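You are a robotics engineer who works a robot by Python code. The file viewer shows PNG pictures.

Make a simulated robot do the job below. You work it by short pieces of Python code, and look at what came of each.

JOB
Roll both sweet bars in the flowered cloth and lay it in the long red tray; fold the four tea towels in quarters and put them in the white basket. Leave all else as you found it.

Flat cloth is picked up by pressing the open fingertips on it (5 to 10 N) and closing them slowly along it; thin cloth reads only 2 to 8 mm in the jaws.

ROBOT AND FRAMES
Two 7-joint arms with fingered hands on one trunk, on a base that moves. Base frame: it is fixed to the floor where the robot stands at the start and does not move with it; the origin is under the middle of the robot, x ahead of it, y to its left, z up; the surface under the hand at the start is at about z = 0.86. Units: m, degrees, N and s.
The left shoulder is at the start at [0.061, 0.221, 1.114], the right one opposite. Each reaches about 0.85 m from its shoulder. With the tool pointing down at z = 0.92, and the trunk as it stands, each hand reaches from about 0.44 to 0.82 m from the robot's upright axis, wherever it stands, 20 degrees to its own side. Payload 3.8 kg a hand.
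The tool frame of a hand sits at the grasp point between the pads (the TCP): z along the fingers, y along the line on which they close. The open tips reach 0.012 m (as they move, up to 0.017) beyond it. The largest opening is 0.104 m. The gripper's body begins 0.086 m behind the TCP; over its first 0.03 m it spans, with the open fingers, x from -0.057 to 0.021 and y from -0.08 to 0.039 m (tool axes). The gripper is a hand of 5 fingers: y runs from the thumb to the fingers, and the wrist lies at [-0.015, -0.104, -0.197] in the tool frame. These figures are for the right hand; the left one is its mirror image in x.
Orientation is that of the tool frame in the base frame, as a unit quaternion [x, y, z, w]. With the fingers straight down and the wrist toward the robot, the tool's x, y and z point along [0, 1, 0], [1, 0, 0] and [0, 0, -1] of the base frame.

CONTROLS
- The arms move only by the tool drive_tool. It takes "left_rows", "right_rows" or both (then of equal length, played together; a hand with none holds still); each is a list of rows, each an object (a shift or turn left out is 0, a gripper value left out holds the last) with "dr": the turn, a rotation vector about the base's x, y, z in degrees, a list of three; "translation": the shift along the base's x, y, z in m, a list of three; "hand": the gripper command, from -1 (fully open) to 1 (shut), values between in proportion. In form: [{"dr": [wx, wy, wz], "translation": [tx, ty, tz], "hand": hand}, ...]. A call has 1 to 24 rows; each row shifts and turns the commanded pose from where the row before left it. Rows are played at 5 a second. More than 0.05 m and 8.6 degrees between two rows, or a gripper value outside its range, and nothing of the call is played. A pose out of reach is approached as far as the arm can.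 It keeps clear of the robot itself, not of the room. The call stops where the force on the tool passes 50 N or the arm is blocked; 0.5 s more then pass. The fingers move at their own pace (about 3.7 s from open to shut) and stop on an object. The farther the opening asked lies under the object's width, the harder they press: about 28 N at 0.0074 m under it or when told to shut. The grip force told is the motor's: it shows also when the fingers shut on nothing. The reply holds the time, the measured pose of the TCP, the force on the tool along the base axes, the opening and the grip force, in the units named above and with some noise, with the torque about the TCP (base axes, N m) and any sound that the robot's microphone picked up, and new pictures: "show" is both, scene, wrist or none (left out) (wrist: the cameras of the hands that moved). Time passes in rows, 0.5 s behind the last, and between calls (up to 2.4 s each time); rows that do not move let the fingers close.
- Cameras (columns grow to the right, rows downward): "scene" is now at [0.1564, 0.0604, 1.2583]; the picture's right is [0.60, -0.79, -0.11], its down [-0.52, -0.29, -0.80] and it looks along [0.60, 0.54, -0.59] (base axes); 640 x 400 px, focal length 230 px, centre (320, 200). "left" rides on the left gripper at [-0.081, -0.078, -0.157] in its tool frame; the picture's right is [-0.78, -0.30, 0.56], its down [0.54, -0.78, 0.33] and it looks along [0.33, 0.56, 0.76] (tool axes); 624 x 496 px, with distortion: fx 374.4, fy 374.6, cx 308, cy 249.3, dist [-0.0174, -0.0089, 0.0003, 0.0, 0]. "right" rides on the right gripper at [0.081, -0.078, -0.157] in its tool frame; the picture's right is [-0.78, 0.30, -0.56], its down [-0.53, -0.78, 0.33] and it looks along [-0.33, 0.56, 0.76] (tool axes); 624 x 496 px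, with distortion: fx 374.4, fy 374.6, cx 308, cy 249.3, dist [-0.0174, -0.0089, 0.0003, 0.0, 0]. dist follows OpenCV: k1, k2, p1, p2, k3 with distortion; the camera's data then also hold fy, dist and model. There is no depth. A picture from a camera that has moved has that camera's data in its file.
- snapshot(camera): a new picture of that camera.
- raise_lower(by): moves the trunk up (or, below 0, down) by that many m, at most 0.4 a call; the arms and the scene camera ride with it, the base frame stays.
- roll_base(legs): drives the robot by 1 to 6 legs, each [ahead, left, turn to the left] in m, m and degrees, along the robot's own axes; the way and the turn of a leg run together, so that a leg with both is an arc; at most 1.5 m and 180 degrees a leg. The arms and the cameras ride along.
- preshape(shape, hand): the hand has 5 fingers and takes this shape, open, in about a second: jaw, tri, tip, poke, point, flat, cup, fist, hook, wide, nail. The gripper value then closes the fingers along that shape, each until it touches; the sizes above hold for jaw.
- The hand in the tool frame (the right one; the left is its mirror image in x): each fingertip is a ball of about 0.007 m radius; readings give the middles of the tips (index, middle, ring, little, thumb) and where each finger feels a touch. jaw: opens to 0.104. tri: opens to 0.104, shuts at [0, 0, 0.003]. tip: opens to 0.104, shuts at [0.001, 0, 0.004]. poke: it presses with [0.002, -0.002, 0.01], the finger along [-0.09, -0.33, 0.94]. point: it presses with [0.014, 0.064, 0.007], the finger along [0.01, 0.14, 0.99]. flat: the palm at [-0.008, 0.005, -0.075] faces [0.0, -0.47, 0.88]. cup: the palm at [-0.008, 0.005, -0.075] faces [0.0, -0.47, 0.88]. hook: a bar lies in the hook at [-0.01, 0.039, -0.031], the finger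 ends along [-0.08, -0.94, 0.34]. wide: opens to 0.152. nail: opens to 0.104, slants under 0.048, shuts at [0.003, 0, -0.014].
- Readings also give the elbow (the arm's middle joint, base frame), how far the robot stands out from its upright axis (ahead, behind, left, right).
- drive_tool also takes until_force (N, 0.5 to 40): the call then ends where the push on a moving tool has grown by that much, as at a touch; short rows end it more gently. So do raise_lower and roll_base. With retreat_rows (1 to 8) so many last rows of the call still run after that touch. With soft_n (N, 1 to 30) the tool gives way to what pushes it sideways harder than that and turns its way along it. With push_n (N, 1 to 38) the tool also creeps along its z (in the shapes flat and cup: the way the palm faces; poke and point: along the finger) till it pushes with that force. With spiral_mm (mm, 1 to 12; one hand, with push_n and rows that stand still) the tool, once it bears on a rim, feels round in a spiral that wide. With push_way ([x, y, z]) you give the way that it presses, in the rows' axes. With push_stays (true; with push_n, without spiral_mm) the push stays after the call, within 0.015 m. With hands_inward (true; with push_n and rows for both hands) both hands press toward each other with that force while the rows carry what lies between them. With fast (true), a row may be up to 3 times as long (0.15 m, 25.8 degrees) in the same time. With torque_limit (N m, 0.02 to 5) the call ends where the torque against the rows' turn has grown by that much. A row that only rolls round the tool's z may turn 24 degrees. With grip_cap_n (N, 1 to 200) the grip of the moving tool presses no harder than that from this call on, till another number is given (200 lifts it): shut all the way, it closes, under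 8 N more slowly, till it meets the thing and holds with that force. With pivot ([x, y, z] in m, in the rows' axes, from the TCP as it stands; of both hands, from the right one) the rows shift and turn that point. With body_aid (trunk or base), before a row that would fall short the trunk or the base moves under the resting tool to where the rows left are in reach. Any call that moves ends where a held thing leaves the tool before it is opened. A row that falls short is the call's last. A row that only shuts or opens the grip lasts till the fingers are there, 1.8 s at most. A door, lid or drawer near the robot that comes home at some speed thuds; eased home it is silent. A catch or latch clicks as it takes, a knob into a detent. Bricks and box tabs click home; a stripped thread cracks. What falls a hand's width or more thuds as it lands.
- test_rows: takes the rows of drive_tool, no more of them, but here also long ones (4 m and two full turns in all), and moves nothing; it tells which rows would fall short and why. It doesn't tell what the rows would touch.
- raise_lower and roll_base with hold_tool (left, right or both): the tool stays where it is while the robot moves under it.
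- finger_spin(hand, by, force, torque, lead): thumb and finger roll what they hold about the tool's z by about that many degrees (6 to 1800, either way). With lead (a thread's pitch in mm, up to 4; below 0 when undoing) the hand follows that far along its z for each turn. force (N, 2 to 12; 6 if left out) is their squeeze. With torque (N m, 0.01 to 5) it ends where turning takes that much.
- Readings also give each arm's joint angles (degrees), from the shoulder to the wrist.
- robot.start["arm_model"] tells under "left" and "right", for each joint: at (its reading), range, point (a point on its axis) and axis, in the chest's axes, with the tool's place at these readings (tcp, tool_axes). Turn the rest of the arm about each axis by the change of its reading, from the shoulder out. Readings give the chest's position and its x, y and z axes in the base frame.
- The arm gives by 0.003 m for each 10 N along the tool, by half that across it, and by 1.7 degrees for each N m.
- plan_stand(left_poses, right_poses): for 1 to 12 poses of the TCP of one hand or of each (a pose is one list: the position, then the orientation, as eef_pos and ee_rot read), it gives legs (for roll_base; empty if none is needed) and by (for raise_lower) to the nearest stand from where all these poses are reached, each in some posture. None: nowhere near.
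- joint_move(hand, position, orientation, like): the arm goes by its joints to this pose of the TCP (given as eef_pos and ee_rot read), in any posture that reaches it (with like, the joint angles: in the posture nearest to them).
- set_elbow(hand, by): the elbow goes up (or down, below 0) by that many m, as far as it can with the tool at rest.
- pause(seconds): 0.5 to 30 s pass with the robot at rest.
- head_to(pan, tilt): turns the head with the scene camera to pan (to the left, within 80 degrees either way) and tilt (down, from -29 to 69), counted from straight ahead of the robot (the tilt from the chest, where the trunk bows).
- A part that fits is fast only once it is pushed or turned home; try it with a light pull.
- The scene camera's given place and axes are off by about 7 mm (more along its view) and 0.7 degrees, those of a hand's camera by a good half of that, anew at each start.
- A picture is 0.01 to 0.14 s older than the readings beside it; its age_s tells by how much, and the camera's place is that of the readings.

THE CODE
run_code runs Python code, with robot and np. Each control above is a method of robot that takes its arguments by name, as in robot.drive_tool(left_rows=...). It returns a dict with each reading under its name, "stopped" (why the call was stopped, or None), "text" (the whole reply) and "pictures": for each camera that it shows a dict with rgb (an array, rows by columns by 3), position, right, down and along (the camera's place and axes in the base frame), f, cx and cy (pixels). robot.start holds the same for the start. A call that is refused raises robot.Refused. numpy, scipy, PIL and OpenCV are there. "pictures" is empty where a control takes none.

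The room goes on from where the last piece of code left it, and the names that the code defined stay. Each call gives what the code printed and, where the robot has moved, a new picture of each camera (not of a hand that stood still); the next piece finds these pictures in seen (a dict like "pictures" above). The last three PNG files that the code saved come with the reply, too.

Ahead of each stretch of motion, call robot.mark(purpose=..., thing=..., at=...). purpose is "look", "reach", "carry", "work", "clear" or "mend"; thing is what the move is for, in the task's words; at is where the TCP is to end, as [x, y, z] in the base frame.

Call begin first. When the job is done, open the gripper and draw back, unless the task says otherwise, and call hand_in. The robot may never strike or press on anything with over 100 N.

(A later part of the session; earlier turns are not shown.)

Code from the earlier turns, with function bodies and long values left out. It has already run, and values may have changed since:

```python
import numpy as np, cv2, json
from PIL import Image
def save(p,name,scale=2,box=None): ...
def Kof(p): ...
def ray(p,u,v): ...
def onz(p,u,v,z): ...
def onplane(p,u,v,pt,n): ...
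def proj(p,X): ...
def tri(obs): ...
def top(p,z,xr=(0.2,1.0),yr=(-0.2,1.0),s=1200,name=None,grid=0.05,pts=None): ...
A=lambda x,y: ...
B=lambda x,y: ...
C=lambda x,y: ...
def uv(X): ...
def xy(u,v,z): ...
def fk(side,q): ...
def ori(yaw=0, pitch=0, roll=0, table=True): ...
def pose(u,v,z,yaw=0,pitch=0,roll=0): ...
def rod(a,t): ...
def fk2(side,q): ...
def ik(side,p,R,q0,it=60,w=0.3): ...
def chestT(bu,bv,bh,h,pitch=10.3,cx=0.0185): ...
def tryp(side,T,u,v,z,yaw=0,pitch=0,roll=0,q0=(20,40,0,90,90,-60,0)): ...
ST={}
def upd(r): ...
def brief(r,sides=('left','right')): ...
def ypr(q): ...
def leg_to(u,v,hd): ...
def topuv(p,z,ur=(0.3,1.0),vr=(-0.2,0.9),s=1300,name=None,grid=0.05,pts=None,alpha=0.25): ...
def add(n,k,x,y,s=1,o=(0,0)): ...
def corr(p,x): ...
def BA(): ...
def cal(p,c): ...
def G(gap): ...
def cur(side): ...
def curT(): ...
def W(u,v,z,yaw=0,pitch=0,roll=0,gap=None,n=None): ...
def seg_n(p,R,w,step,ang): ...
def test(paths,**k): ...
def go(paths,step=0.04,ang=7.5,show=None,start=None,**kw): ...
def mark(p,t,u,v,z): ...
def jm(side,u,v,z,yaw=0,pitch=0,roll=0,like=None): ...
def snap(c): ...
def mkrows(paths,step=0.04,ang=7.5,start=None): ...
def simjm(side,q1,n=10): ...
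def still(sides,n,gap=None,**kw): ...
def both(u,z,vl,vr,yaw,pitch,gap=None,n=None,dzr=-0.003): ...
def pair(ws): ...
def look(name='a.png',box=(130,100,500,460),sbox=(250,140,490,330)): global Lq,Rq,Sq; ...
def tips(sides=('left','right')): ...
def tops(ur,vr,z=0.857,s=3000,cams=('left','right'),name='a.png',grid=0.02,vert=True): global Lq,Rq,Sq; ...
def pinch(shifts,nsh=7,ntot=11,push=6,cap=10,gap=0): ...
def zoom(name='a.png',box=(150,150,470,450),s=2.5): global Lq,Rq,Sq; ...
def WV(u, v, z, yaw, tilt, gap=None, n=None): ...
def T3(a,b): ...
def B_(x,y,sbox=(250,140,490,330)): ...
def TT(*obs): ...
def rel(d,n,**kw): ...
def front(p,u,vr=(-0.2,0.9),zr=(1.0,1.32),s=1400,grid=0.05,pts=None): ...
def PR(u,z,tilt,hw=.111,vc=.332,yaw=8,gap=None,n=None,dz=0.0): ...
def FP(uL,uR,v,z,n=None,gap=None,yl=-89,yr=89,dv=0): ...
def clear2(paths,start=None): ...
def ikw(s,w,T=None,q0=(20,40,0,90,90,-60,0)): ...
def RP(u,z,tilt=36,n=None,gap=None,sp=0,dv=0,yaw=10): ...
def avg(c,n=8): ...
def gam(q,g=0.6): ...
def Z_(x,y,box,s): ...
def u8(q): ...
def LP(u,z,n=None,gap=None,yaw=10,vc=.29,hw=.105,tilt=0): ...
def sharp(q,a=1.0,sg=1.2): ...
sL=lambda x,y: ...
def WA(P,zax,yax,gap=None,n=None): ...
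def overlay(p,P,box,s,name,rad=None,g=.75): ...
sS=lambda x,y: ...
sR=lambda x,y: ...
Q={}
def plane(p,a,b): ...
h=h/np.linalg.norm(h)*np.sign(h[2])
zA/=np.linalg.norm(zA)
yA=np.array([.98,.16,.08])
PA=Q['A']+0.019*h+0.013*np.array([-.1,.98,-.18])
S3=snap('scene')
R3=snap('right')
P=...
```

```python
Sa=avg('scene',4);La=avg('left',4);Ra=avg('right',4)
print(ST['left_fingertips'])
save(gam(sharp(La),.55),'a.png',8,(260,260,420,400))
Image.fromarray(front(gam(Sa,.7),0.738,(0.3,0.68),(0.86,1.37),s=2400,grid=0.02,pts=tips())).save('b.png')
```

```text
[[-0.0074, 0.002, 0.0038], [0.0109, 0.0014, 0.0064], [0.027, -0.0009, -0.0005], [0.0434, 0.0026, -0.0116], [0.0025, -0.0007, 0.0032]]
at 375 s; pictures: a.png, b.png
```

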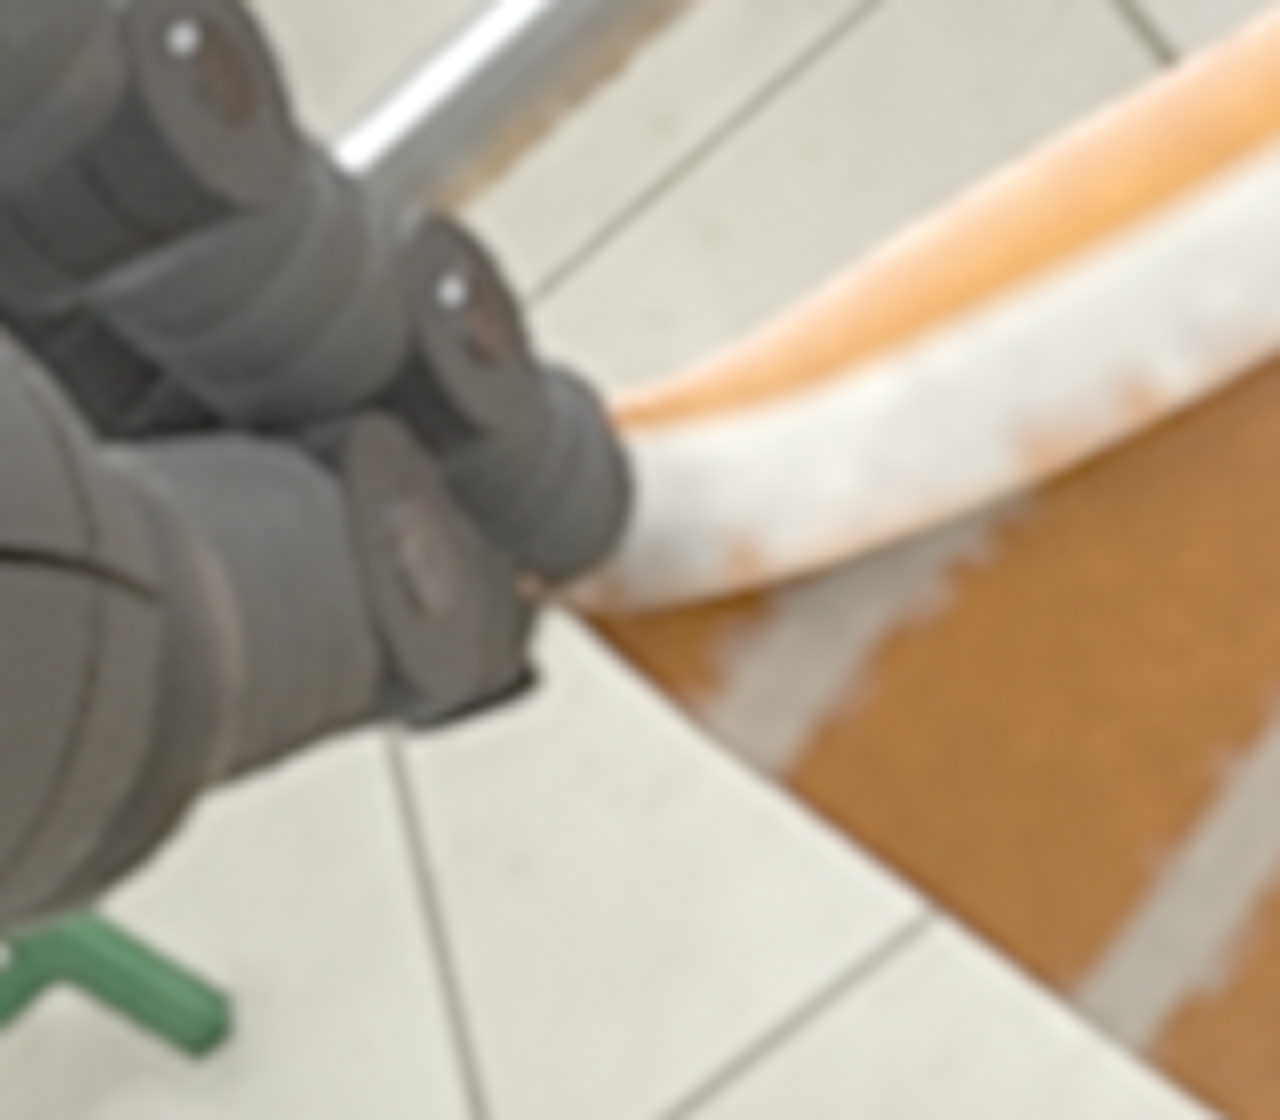

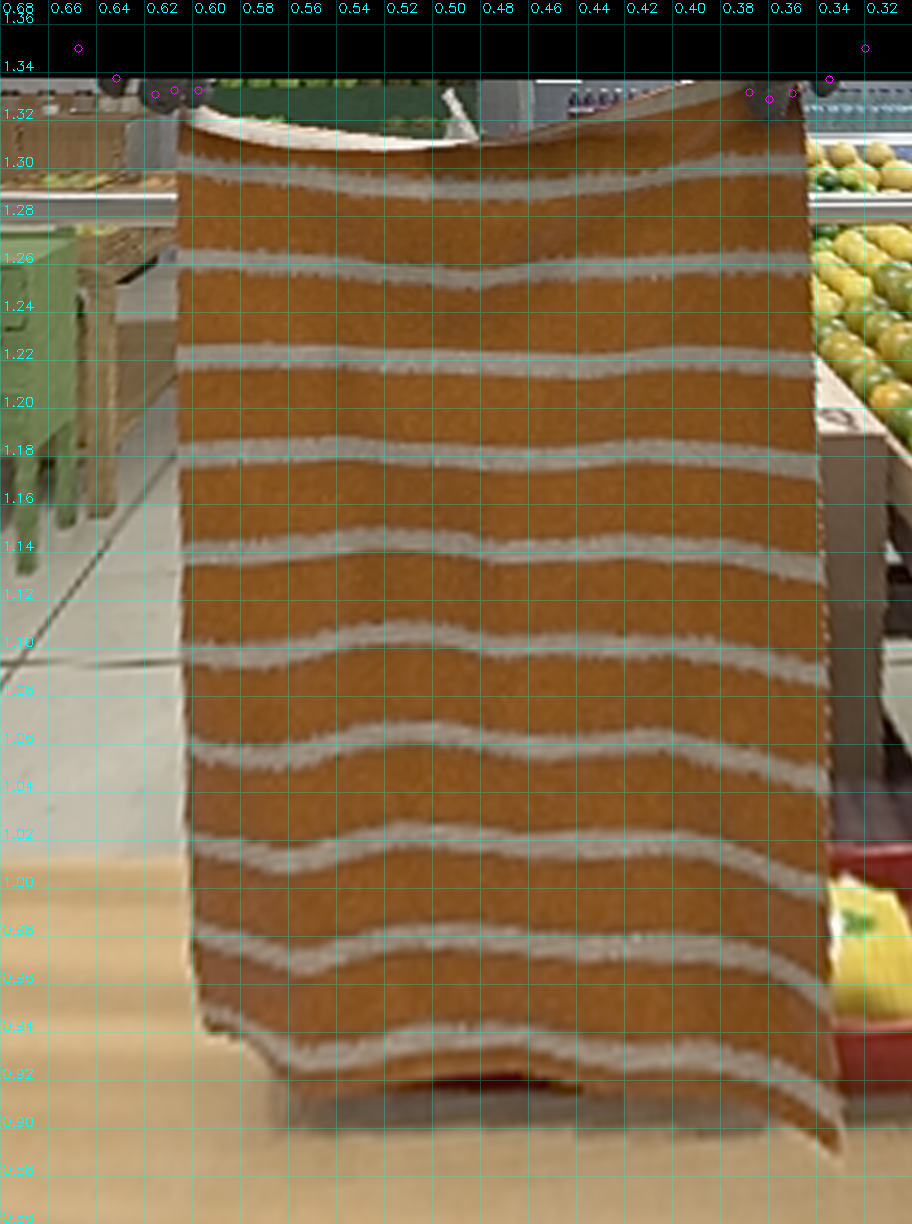

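```python
def OP(u,z,tilt,n=None,gap=None,hw=.124,vc=.4825,yaw=10): return PR(u,z,tilt,hw,vc,yaw,gap,n)
P=pair([OP(.765,1.30,25,3),OP(.757,1.264,24,3),OP(.718,1.25,20,3),OP(.668,1.225,15,3),OP(.585,1.143,3,6),OP(.505,1.06,-8,6)])
r=test(P)
for w in [OP(.505,1.06,-8)]: ikw('left',w[0]); ikw('right',w[1])
```

```text
24 rows: every row is in reach
left fingertips at the last pose, as now bent (base frame): [[0.374, 0.688, 1.055], [0.373, 0.706, 1.053], [0.37, 0.722, 1.059], [0.374, 0.739, 1.07], [0.37, 0.697, 1.057]]
right fingertips at the last pose, as now bent (base frame): [[0.422, 0.46, 1.055], [0.427, 0.443, 1.054], [0.432, 0.428, 1.059], [0.441, 0.415, 1.07], [0.414, 0.45, 1.058]]
l [0.505 0.607 1.06 ] [ 87.  66. -73. 139.  71. -84.  62.] err 0.000 elbow [0.31 0.94 1.21]
r [0.505 0.358 1.06 ] [ 97.  57. -83. 137.  71. -84.  71.] err 0.000 elbow [0.35 0.01 1.23]
at 375 s; pictures: scene
```

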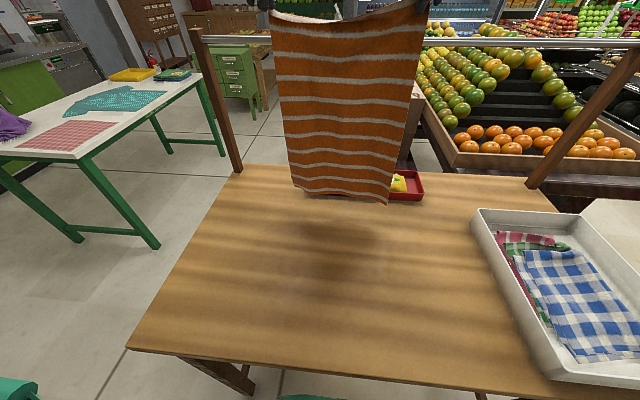

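```python
mark('work','orange tea towel',.505,.607,1.06)
r=go(P)
print(ST['left_fingertips'])
look(sbox=(170,120,470,350))
tops((0.46,0.82),(0.28,0.68),s=1900,cams=('left','right'),name='c.png',vert=False)
```

```text
t=380.2 stopped=None base=[0.135 0.459 0.6  ] chest=[0.126 0.459 1.224]
 l uvz=[0.5034 0.606  1.0597] ypr=[-10.1  -7.8  -1.4] F=[ 0.2  0.3 -0.2] gap=0.0000 g=9.7 q=[105  68 -91 139  74 -78  64]
 r uvz=[0.5045 0.358  1.0595] ypr=[ 9.8 -7.9  1.4] F=[-0.3  0.2 -0.2] gap=0.0000 g=10.2 q=[ 122   56 -108  137   77  -72   75]
  # left joints allow a turn about the tool's z of: [220.0, -140.0]
  # right joints allow a turn about the tool's z of: [140.0, -230.0]
[[-0.0074, 0.002, 0.0038], [0.0109, 0.0014, 0.0064], [0.027, -0.0009, -0.0005], [0.0434, 0.0026, -0.0116], [0.0025, -0.0007, 0.0032]]
at 381 s; pictures: scene, right, left, a.png, b.png, c.png
```

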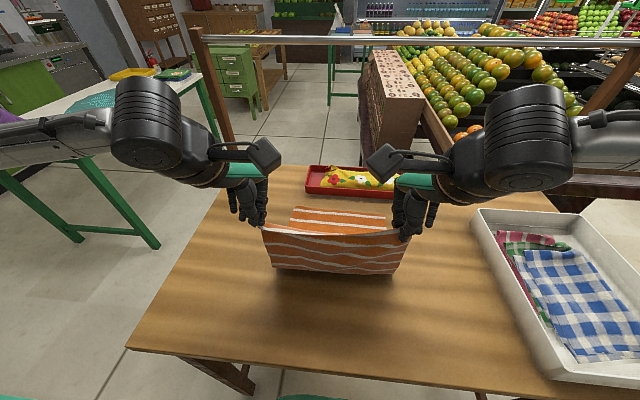

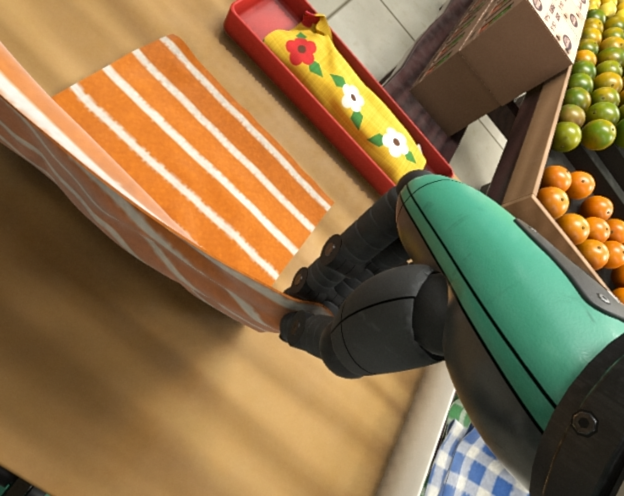

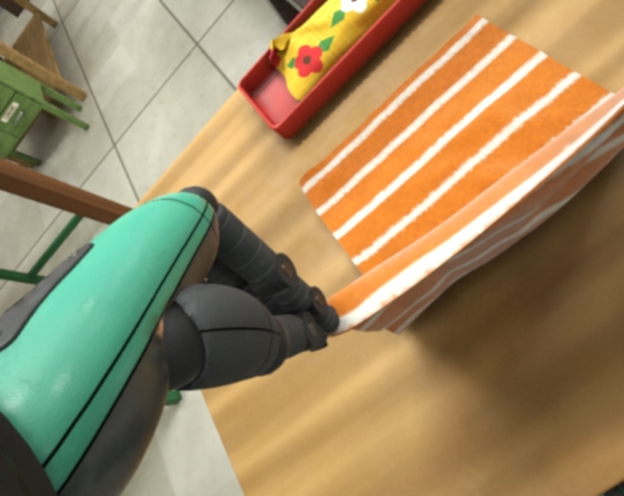

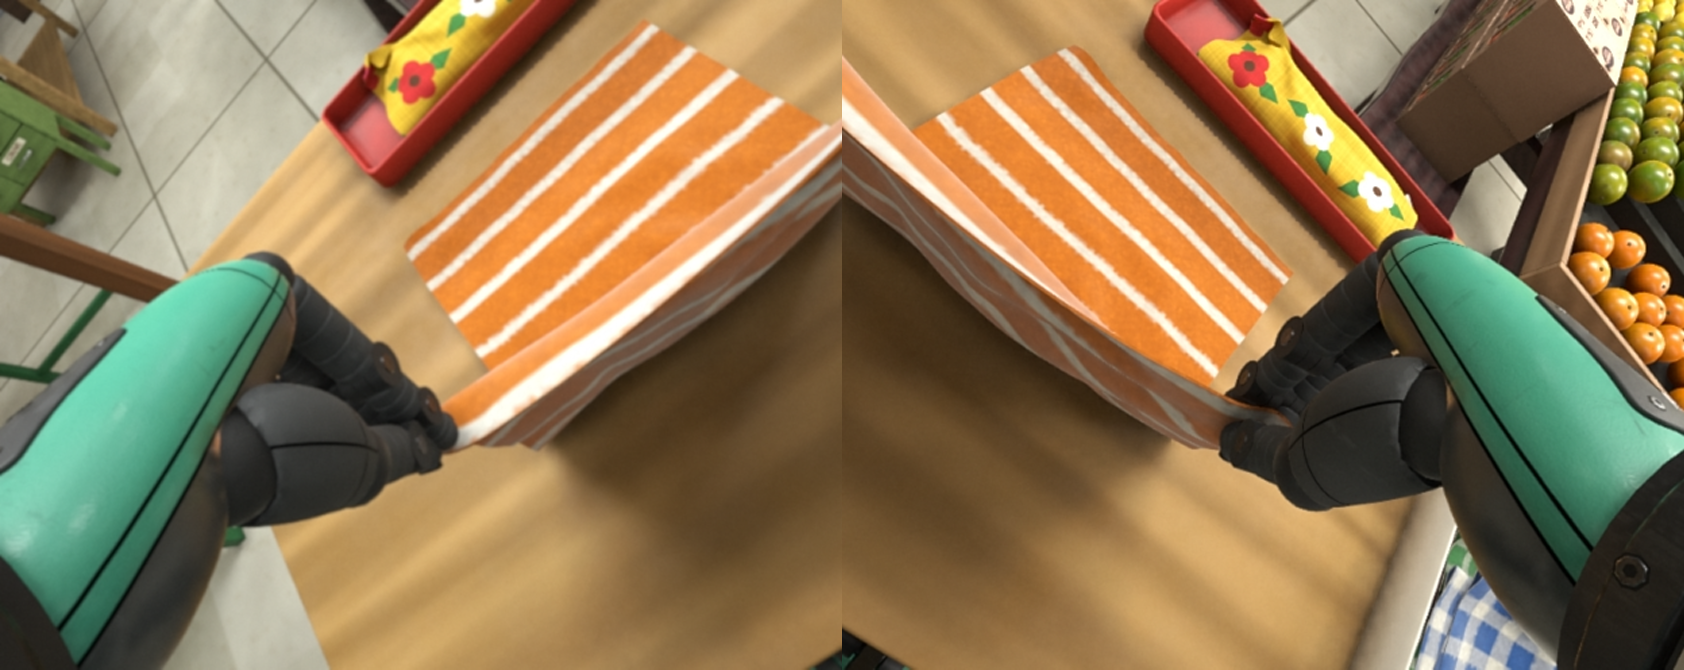

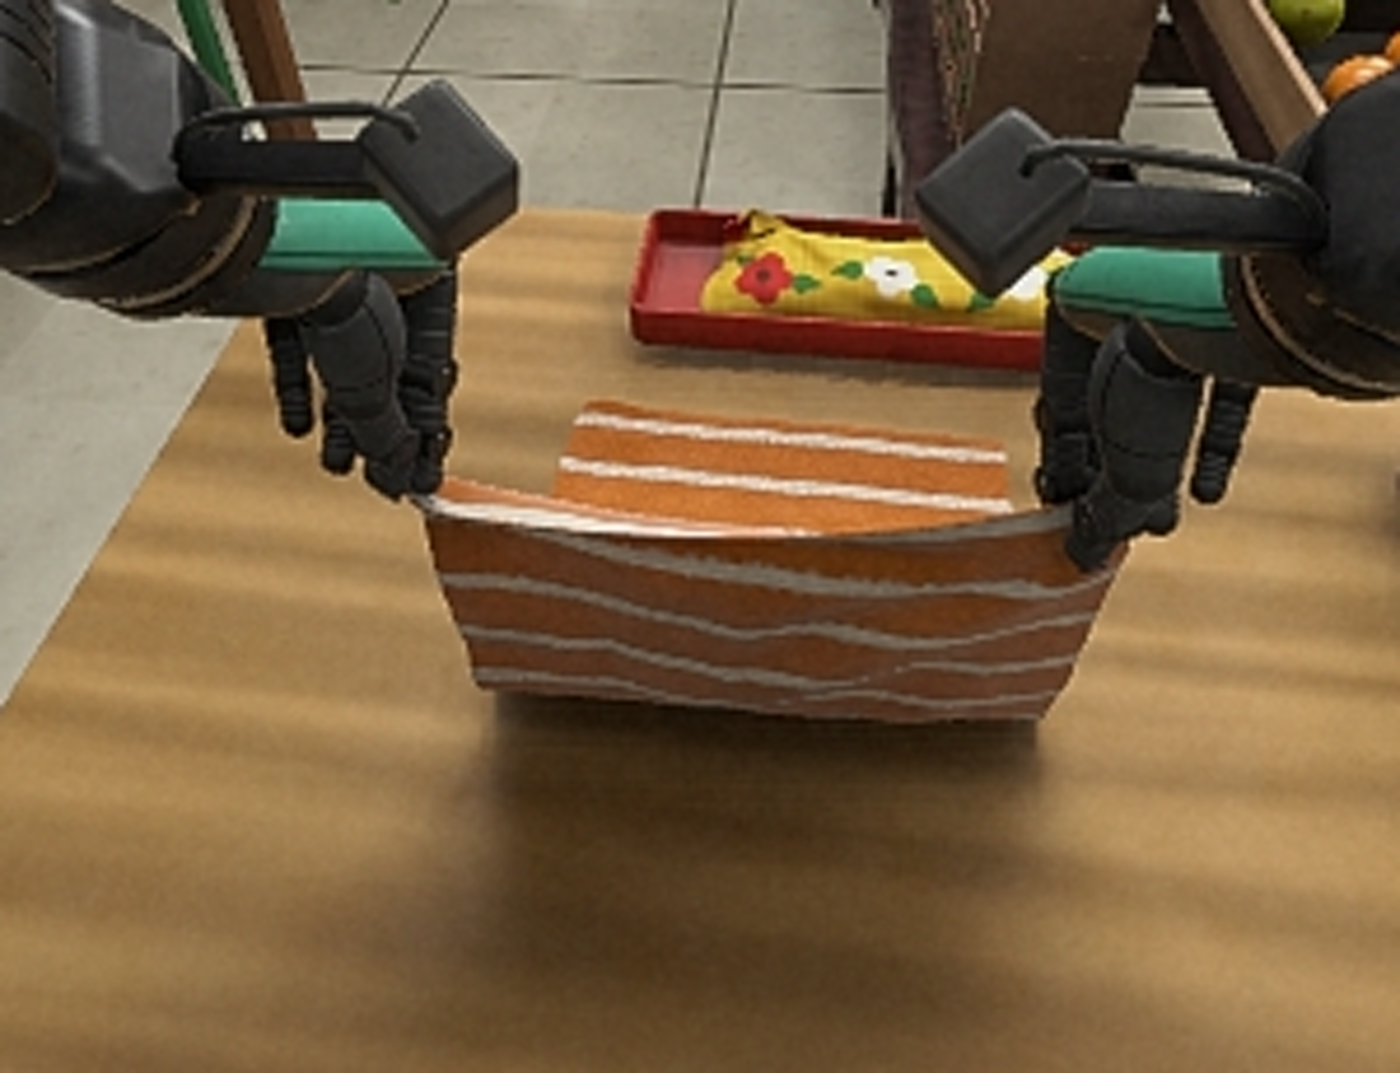

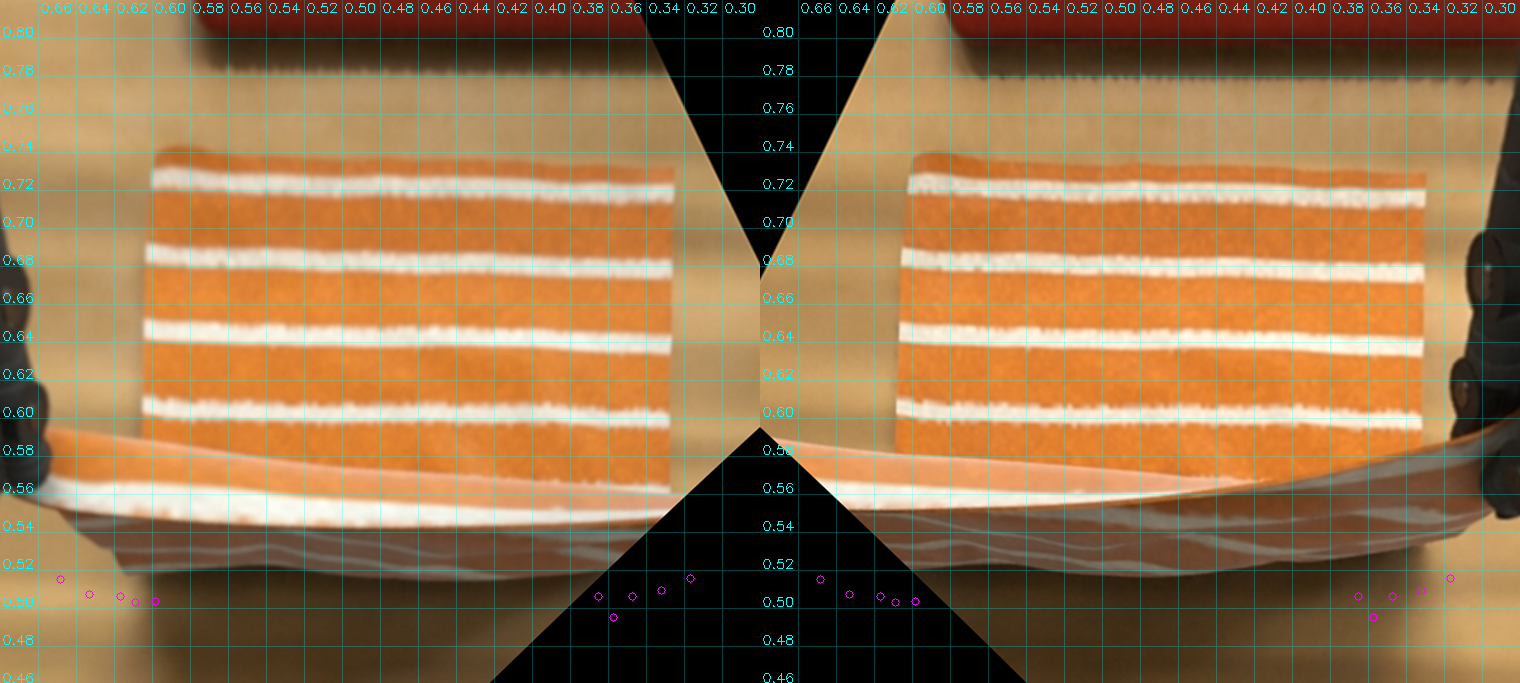

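```python
def OQ(uL,uR,z,tilt,n=None,gap=None,vl=.596,vr=.347): return WV(uL,vl,z,-10,tilt,gap,n),WV(uR,vr,z,10,tilt,gap,n)
mark('work','orange tea towel',.728,.596,.882)
P=pair([OQ(.585,.575,1.035,-12,4,vl=.602,vr=.354),OQ(.668,.65,.975,-20,5,vl=.598,vr=.35),OQ(.712,.69,.918,-25,4),OQ(.726,.704,.885,-25,3)])
r=test(P)
r=go(P)
print(ST['left_fingertips'])
look(sbox=(220,140,450,310))
tops((0.48,0.80),(0.28,0.66),s=1400,cams=('left','right','scene'),name='c.png',vert=False)
```

```text
16 rows: every row is in reach
left fingertips at the last pose, as now bent (base frame): [[0.593, 0.723, 0.881], [0.591, 0.741, 0.878], [0.59, 0.757, 0.883], [0.597, 0.774, 0.892], [0.59, 0.732, 0.883]]
right fingertips at the last pose, as now bent (base frame): [[0.619, 0.489, 0.881], [0.623, 0.472, 0.88], [0.63, 0.457, 0.883], [0.642, 0.445, 0.892], [0.611, 0.48, 0.886]]
t=384.4 stopped=None base=[0.135 0.459 0.6  ] chest=[0.127 0.459 1.223]
 l uvz=[0.7277 0.5964 0.8852] ypr=[-11.3 -24.9  -4.8] F=[ 0.5 -0.1 -0.4] gap=0.0000 g=10.2 q=[ 84  26 -94  59  85 -66  25]
 r uvz=[0.705  0.3471 0.885 ] ypr=[ 11.5 -24.8   5. ] F=[-0.5  0.5 -0.6] gap=0.0000 g=9.9 q=[  93   27 -109   68   94  -59   33]
  # left joints allow a turn about the tool's z of: [40.0, -60.0]
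  # right joints allow a turn about the tool's z of: [70.0, -60.0]
[[-0.0074, 0.002, 0.0038], [0.0109, 0.0014, 0.0064], [0.027, -0.0009, -0.0005], [0.0434, 0.0026, -0.0116], [0.0025, -0.0007, 0.0032]]
at 385 s; pictures: scene, right, left, a.png, b.png, c.png
```

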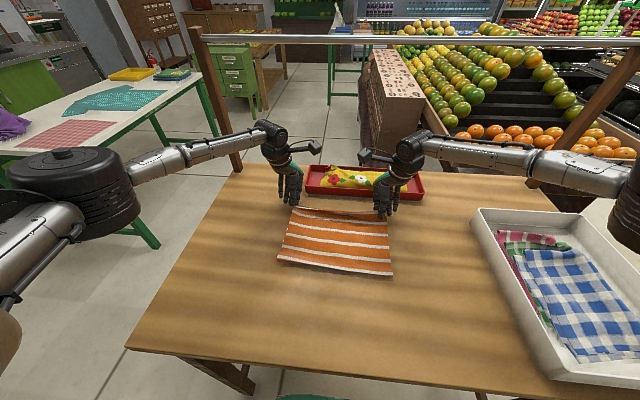

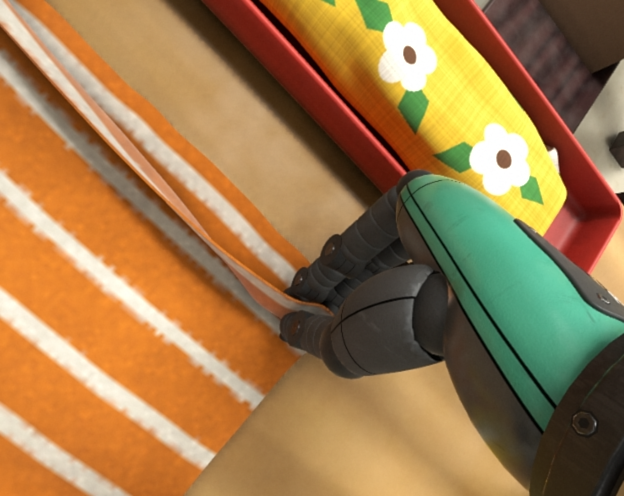

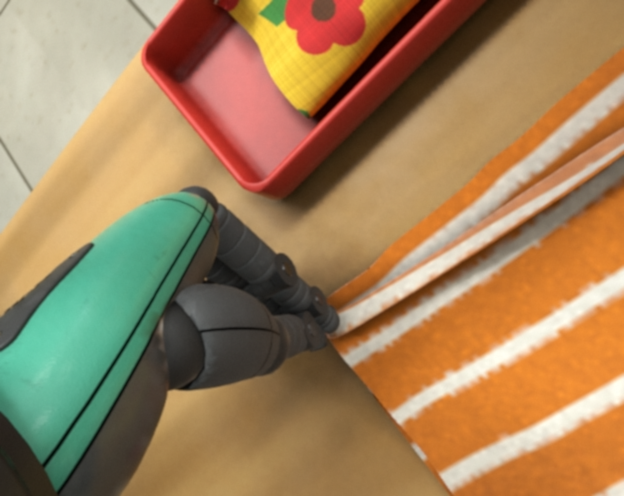

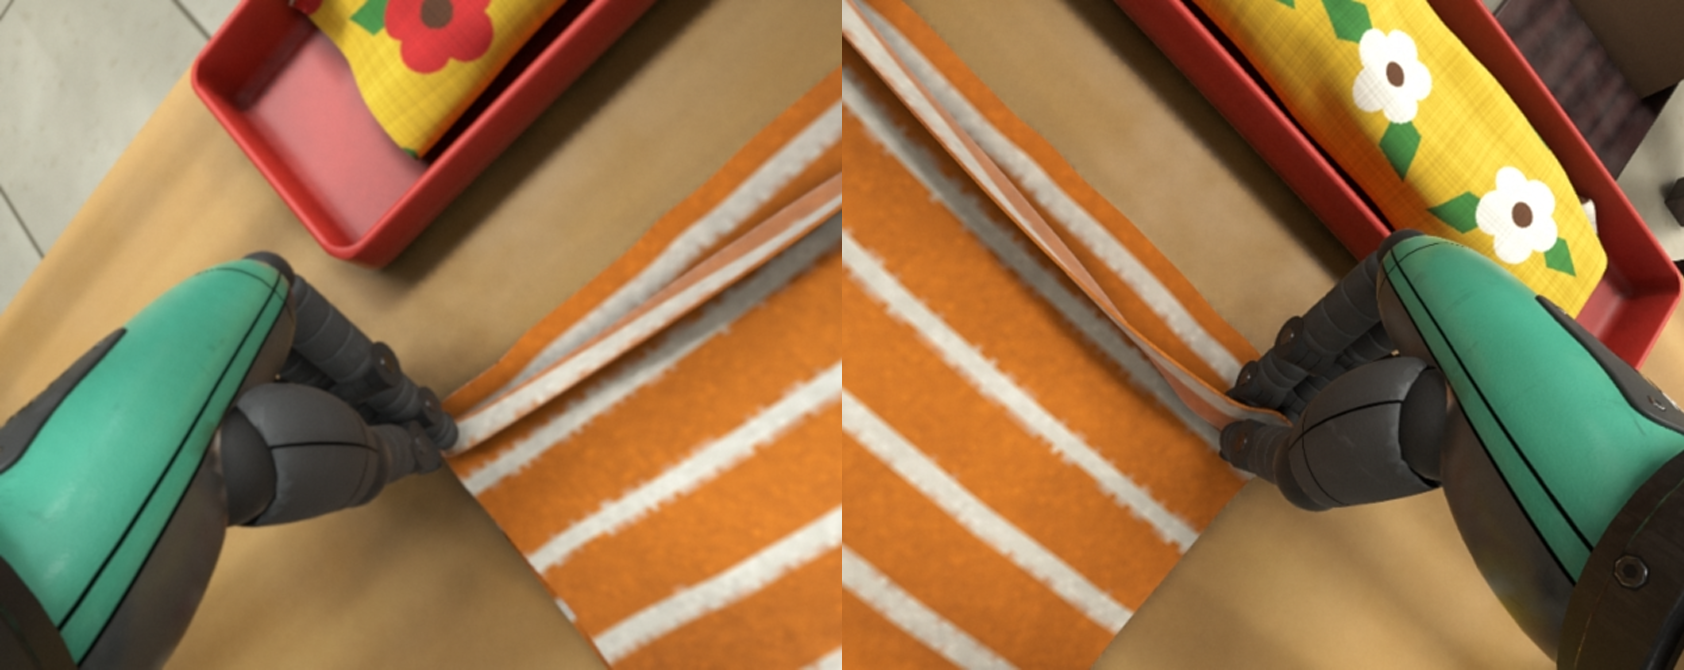

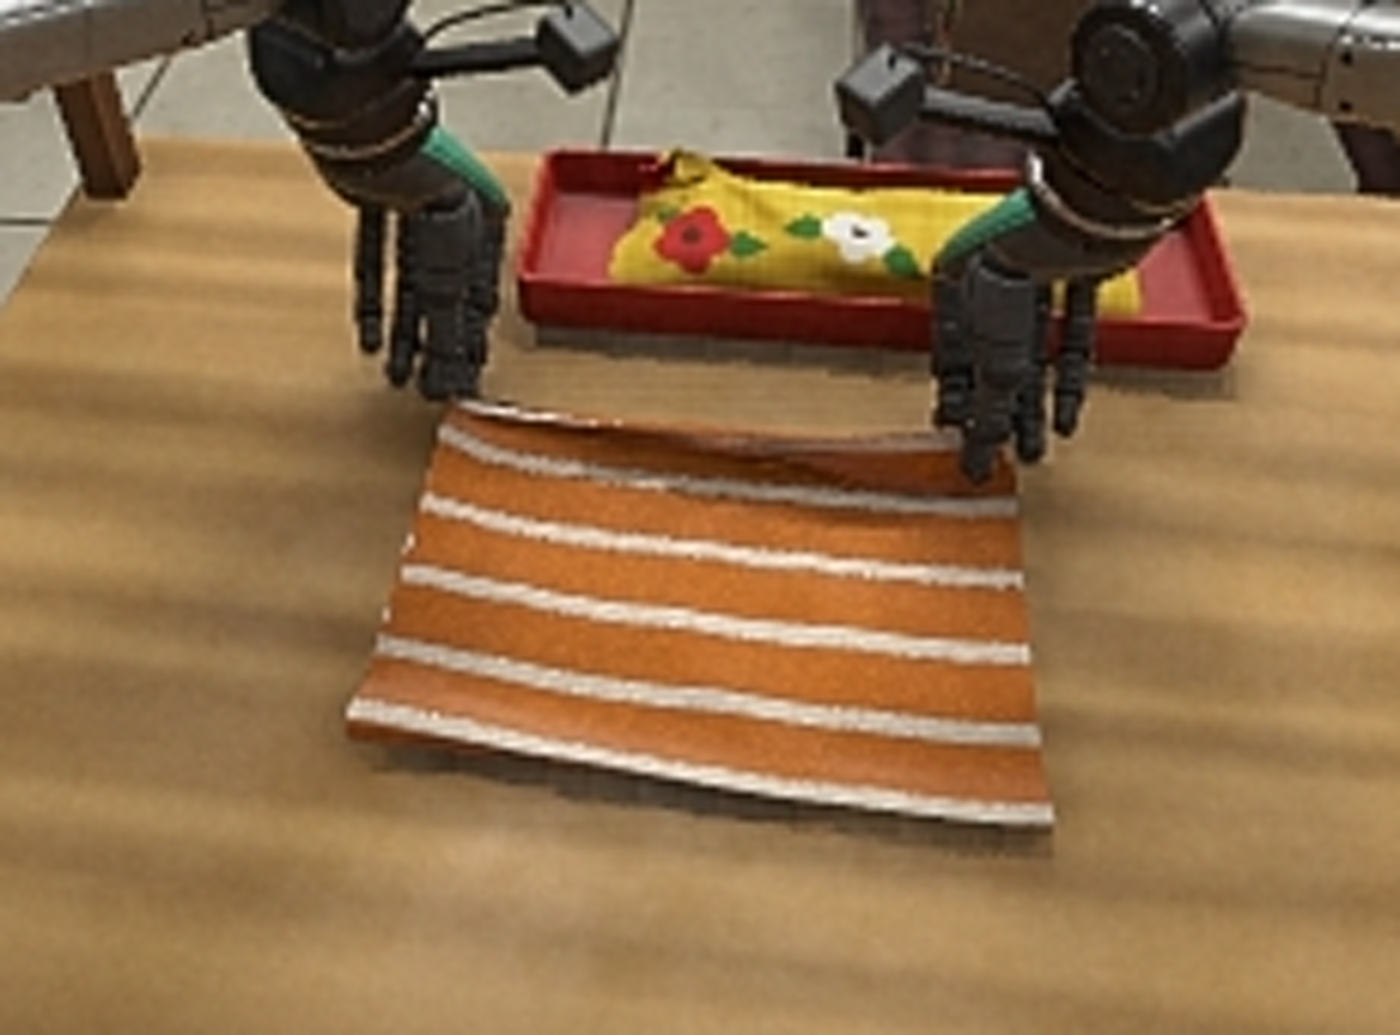

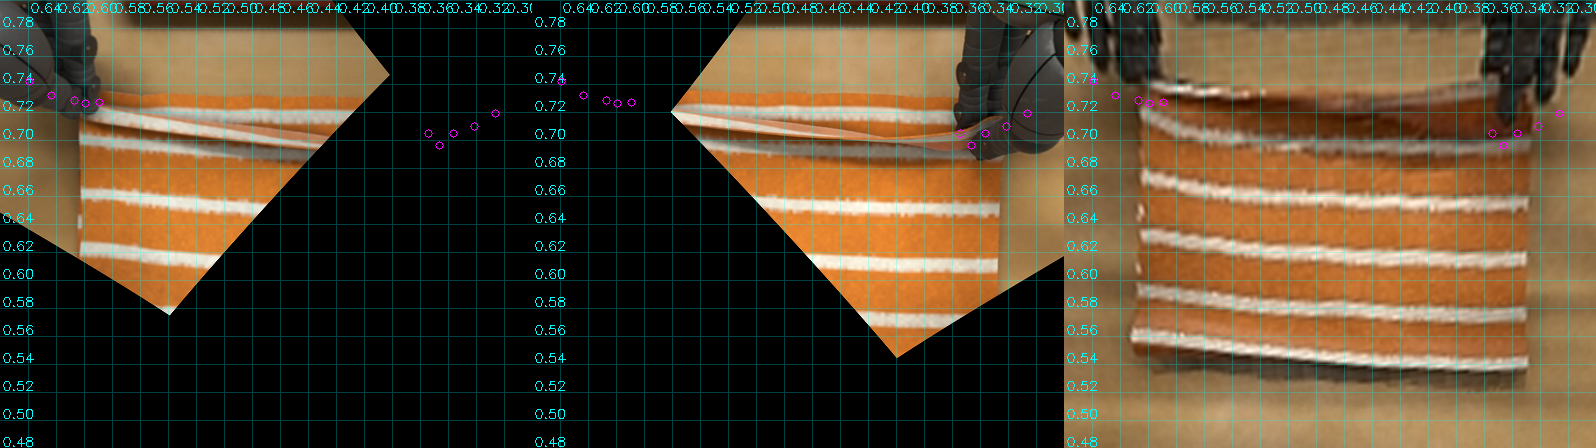

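```python
P={'left':[WV(.737,.596,.882,-10,-25,gap=.026,n=4),WV(.748,.596,.918,-12,-20,n=3),W(.704,.467,.908,-88,gap=.056)],
   'right':[WV(.715,.347,.882,10,-25,gap=.026,n=4),WV(.728,.347,.922,12,-20,n=3),W(.55,.467,.912,88,gap=.056)]}
clear2(P); r=test(P)
mark('reach','orange tea towel',.704,.467,.871)
r=go(P)
look(sbox=(220,140,450,310))
tops((0.48,0.80),(0.28,0.66),s=1400,cams=('left','right','scene'),name='c.png',vert=False)
```

```text
clearance [0.068 0.068 0.067 0.067 0.068 0.07  0.073 0.07  0.071 0.075 0.083 0.072 0.057 0.049 0.048 0.054 0.05  0.048]
18 rows: every row is in reach
left fingertips at the last pose, as now bent (base frame): [[0.588, 0.595, 0.904], [0.606, 0.599, 0.902], [0.62, 0.606, 0.908], [0.637, 0.607, 0.92], [0.596, 0.6, 0.905]]
right fingertips at the last pose, as now bent (base frame): [[0.438, 0.57, 0.908], [0.456, 0.571, 0.907], [0.472, 0.572, 0.912], [0.486, 0.577, 0.924], [0.446, 0.559, 0.909]]
t=388.6 stopped=None base=[0.135 0.459 0.7  ] chest=[0.126 0.459 1.225]
 l uvz=[0.7026 0.4663 0.9082] ypr=[-87.9   0.    0.2] F=[ 0.2  0.6 -0.2] gap=0.0554 g=0.0 q=[ 76  19 -79  58 104 -63 -59]
 r uvz=[0.5502 0.4676 0.9121] ypr=[87.9  0.3 -0.3] F=[ 0.1 -0.1  0. ] gap=0.0552 g=0.1 q=[  89   39 -102  104  100  -42  -30]
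  # left joints allow a turn about the tool's z of: [20.0, -100.0]
  # right joints allow a turn about the tool's z of: [180.0, -150.0]
at 389 s; pictures: scene, right, left, a.png, b.png, c.png
```

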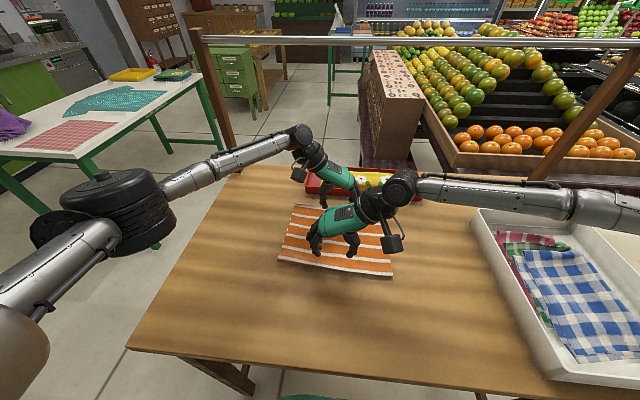

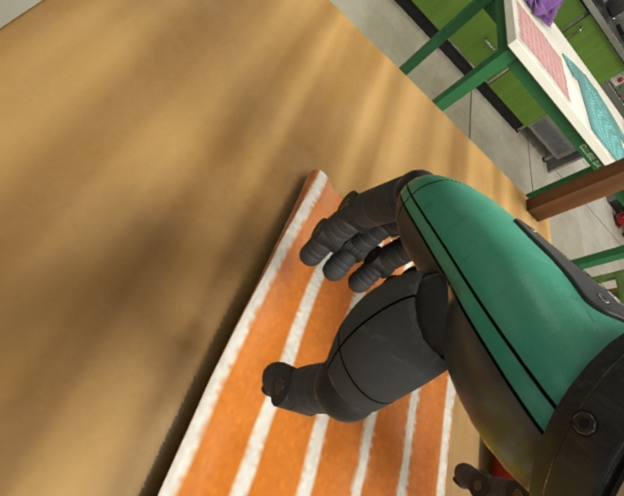

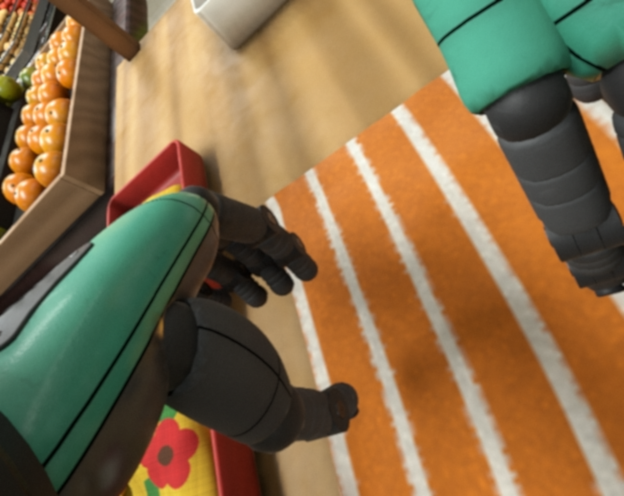

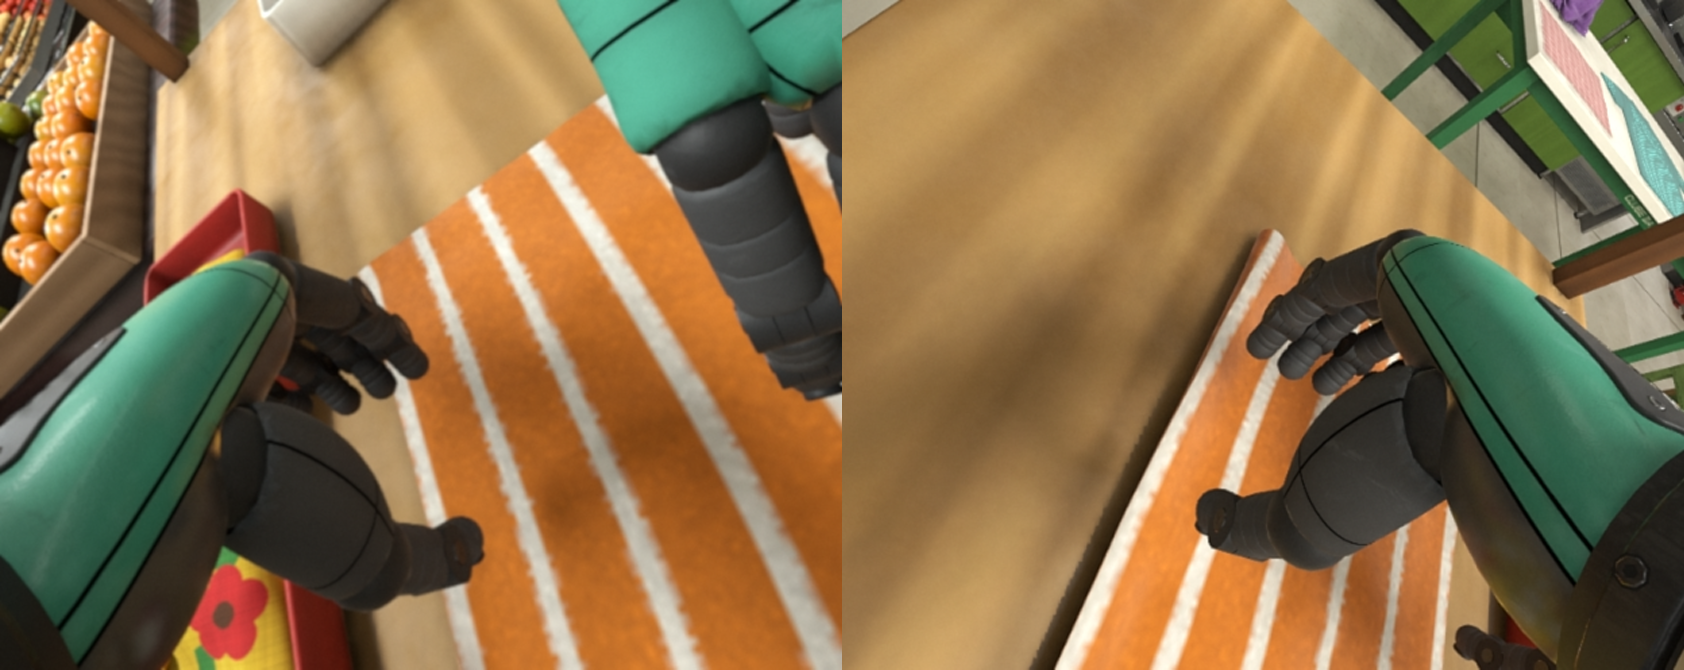

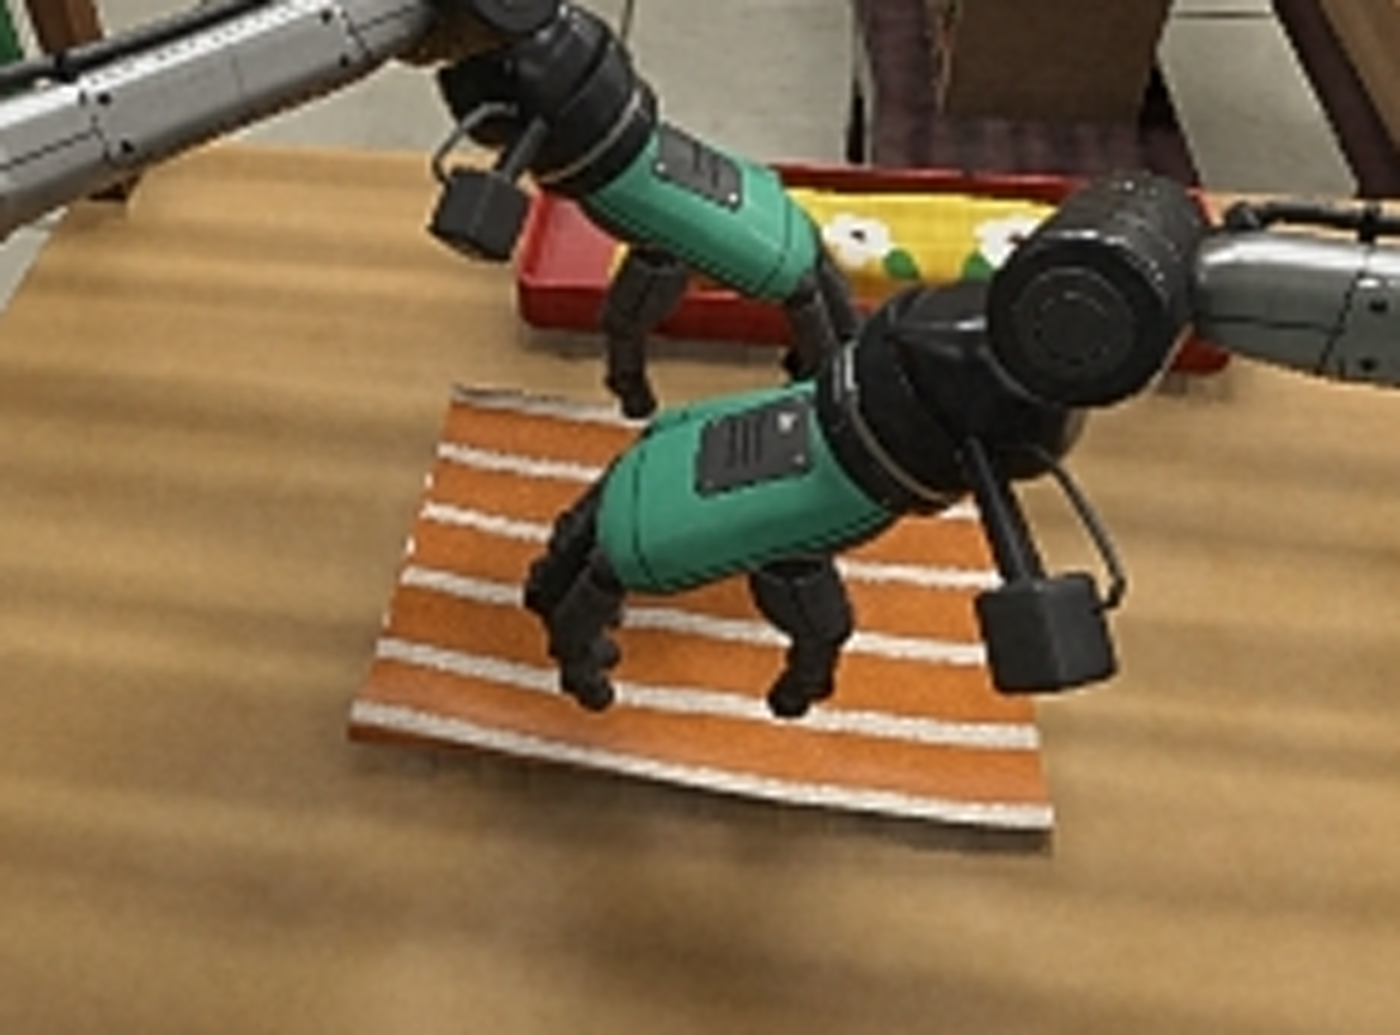

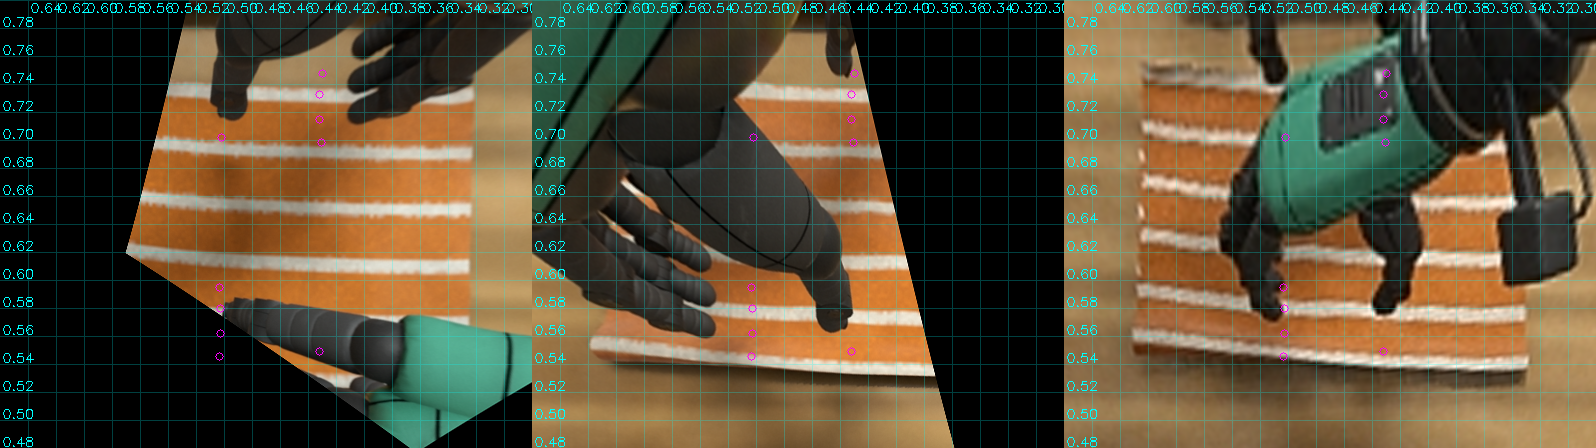

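```python
r=go({'left':[W(.706,.466,.873,-89,n=4)],'right':[W(.552,.466,.871,89,n=4)]})
r=still(('left','right'),3,push_n=6)
mark('work','orange tea towel',.70,.466,1.0)
r=pinch({'left':(0,0),'right':(0,0)},nsh=7,ntot=12)
r=go(pair([FP(.706,.552,.466,.886,4),FP(.706,.551,.466,.95,6),FP(.69,.535,.47,1.0,5)]))
look(sbox=(240,140,440,300))
```

```text
t=389.8 stopped=None base=[0.135 0.459 0.7  ] chest=[0.126 0.459 1.225]
 l uvz=[0.7058 0.4667 0.8727] ypr=[-88.7  -0.    0. ] F=[ 0.3  0.4 -0.1] gap=0.0554 g=0.0 q=[ 73  16 -78  51 104 -62 -65]
 r uvz=[0.5514 0.4658 0.8707] ypr=[89.  -0.2  0.4] F=[-0.2 -0.4  0.1] gap=0.0552 g=0.1 q=[  84   37 -103  100   99  -40  -35]
  # left joints allow a turn about the tool's z of: [20.0, -110.0]
  # right joints allow a turn about the tool's z of: [10.0, -150.0]
t=390.9 stopped=None base=[0.135 0.459 0.7  ] chest=[0.124 0.459 1.225]
 l uvz=[0.7056 0.4657 0.8704] ypr=[-88.7   0.3   0.3] F=[0.8 1.5 6.9] gap=0.0557 g=0.0 q=[ 73  15 -78  51 104 -62 -65]
 r uvz=[0.5513 0.4657 0.8688] ypr=[88.8  0.1  0.1] F=[-0.5 -1.   6. ] gap=0.0552 g=0.0 q=[  83   37 -103  100   99  -40  -35]
  # left_mean force: [0.39, 1.06, 3.36]
  # right_mean force: [-0.17, -0.93, 3.96]
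  # left joints allow a turn about the tool's z of: [20.0, -110.0]
  # right joints allow a turn about the tool's z of: [10.0, -150.0]
t=396.1 stopped=None base=[0.135 0.459 0.7  ] chest=[0.125 0.459 1.225]
 l uvz=[0.705  0.4649 0.8716] ypr=[-88.9   0.1   0.2] F=[0.1 0.1 5. ] gap=0.0000 g=10.1 q=[ 73  15 -78  51 104 -62 -65]
 r uvz=[0.5521 0.4653 0.87  ] ypr=[88.8  0.1 -0. ] F=[ 0.2 -1.4  6.4] gap=0.0000 g=9.9 q=[  83   37 -103  100   99  -40  -35]
  # left_mean force: [-0.46, 0.01, 6.2]
  # right_mean force: [0.75, -1.13, 6.0]
  # left joints allow a turn about the tool's z of: [20.0, -110.0]
  # right joints allow a turn about the tool's z of: [10.0, -150.0]
[[-0.0058, 0.0066, 0.005], [0.0113, 0.0071, 0.0042], [0.0282, 0.0002, 0.0006], [0.0425, 0.0014, -0.0124], [-0.0003, -0.0111, 0.0025]]
[[0.0068, 0.0053, 0.0055], [-0.0113, 0.0038, 0.0044], [-0.0284, 0.0005, 0.0006], [-0.0432, 0.0022, -0.0124], [-0.0015, -0.0131, 0.0039]]
t=399.6 stopped=None base=[0.135 0.459 0.7  ] chest=[0.126 0.459 1.225]
 l uvz=[0.6897 0.4711 0.9963] ypr=[-88.7  -0.2  -0.3] F=[-1.3  0.1 -0.3] gap=0.0000 g=9.9 q=[ 82  23 -75  67 104 -70 -51]
 r uvz=[0.5348 0.4703 0.9974] ypr=[88.8  0.1  0.2] F=[ 1.4  0.  -0.3] gap=0.0000 g=9.8 q=[ 95  41 -96 111 104 -50 -25]
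  # left joints allow a turn about the tool's z of: [40.0, -110.0]
  # right joints allow a turn about the tool's z of: [170.0, -160.0]
at 400 s; pictures: scene, right, left, a.png, b.png
```

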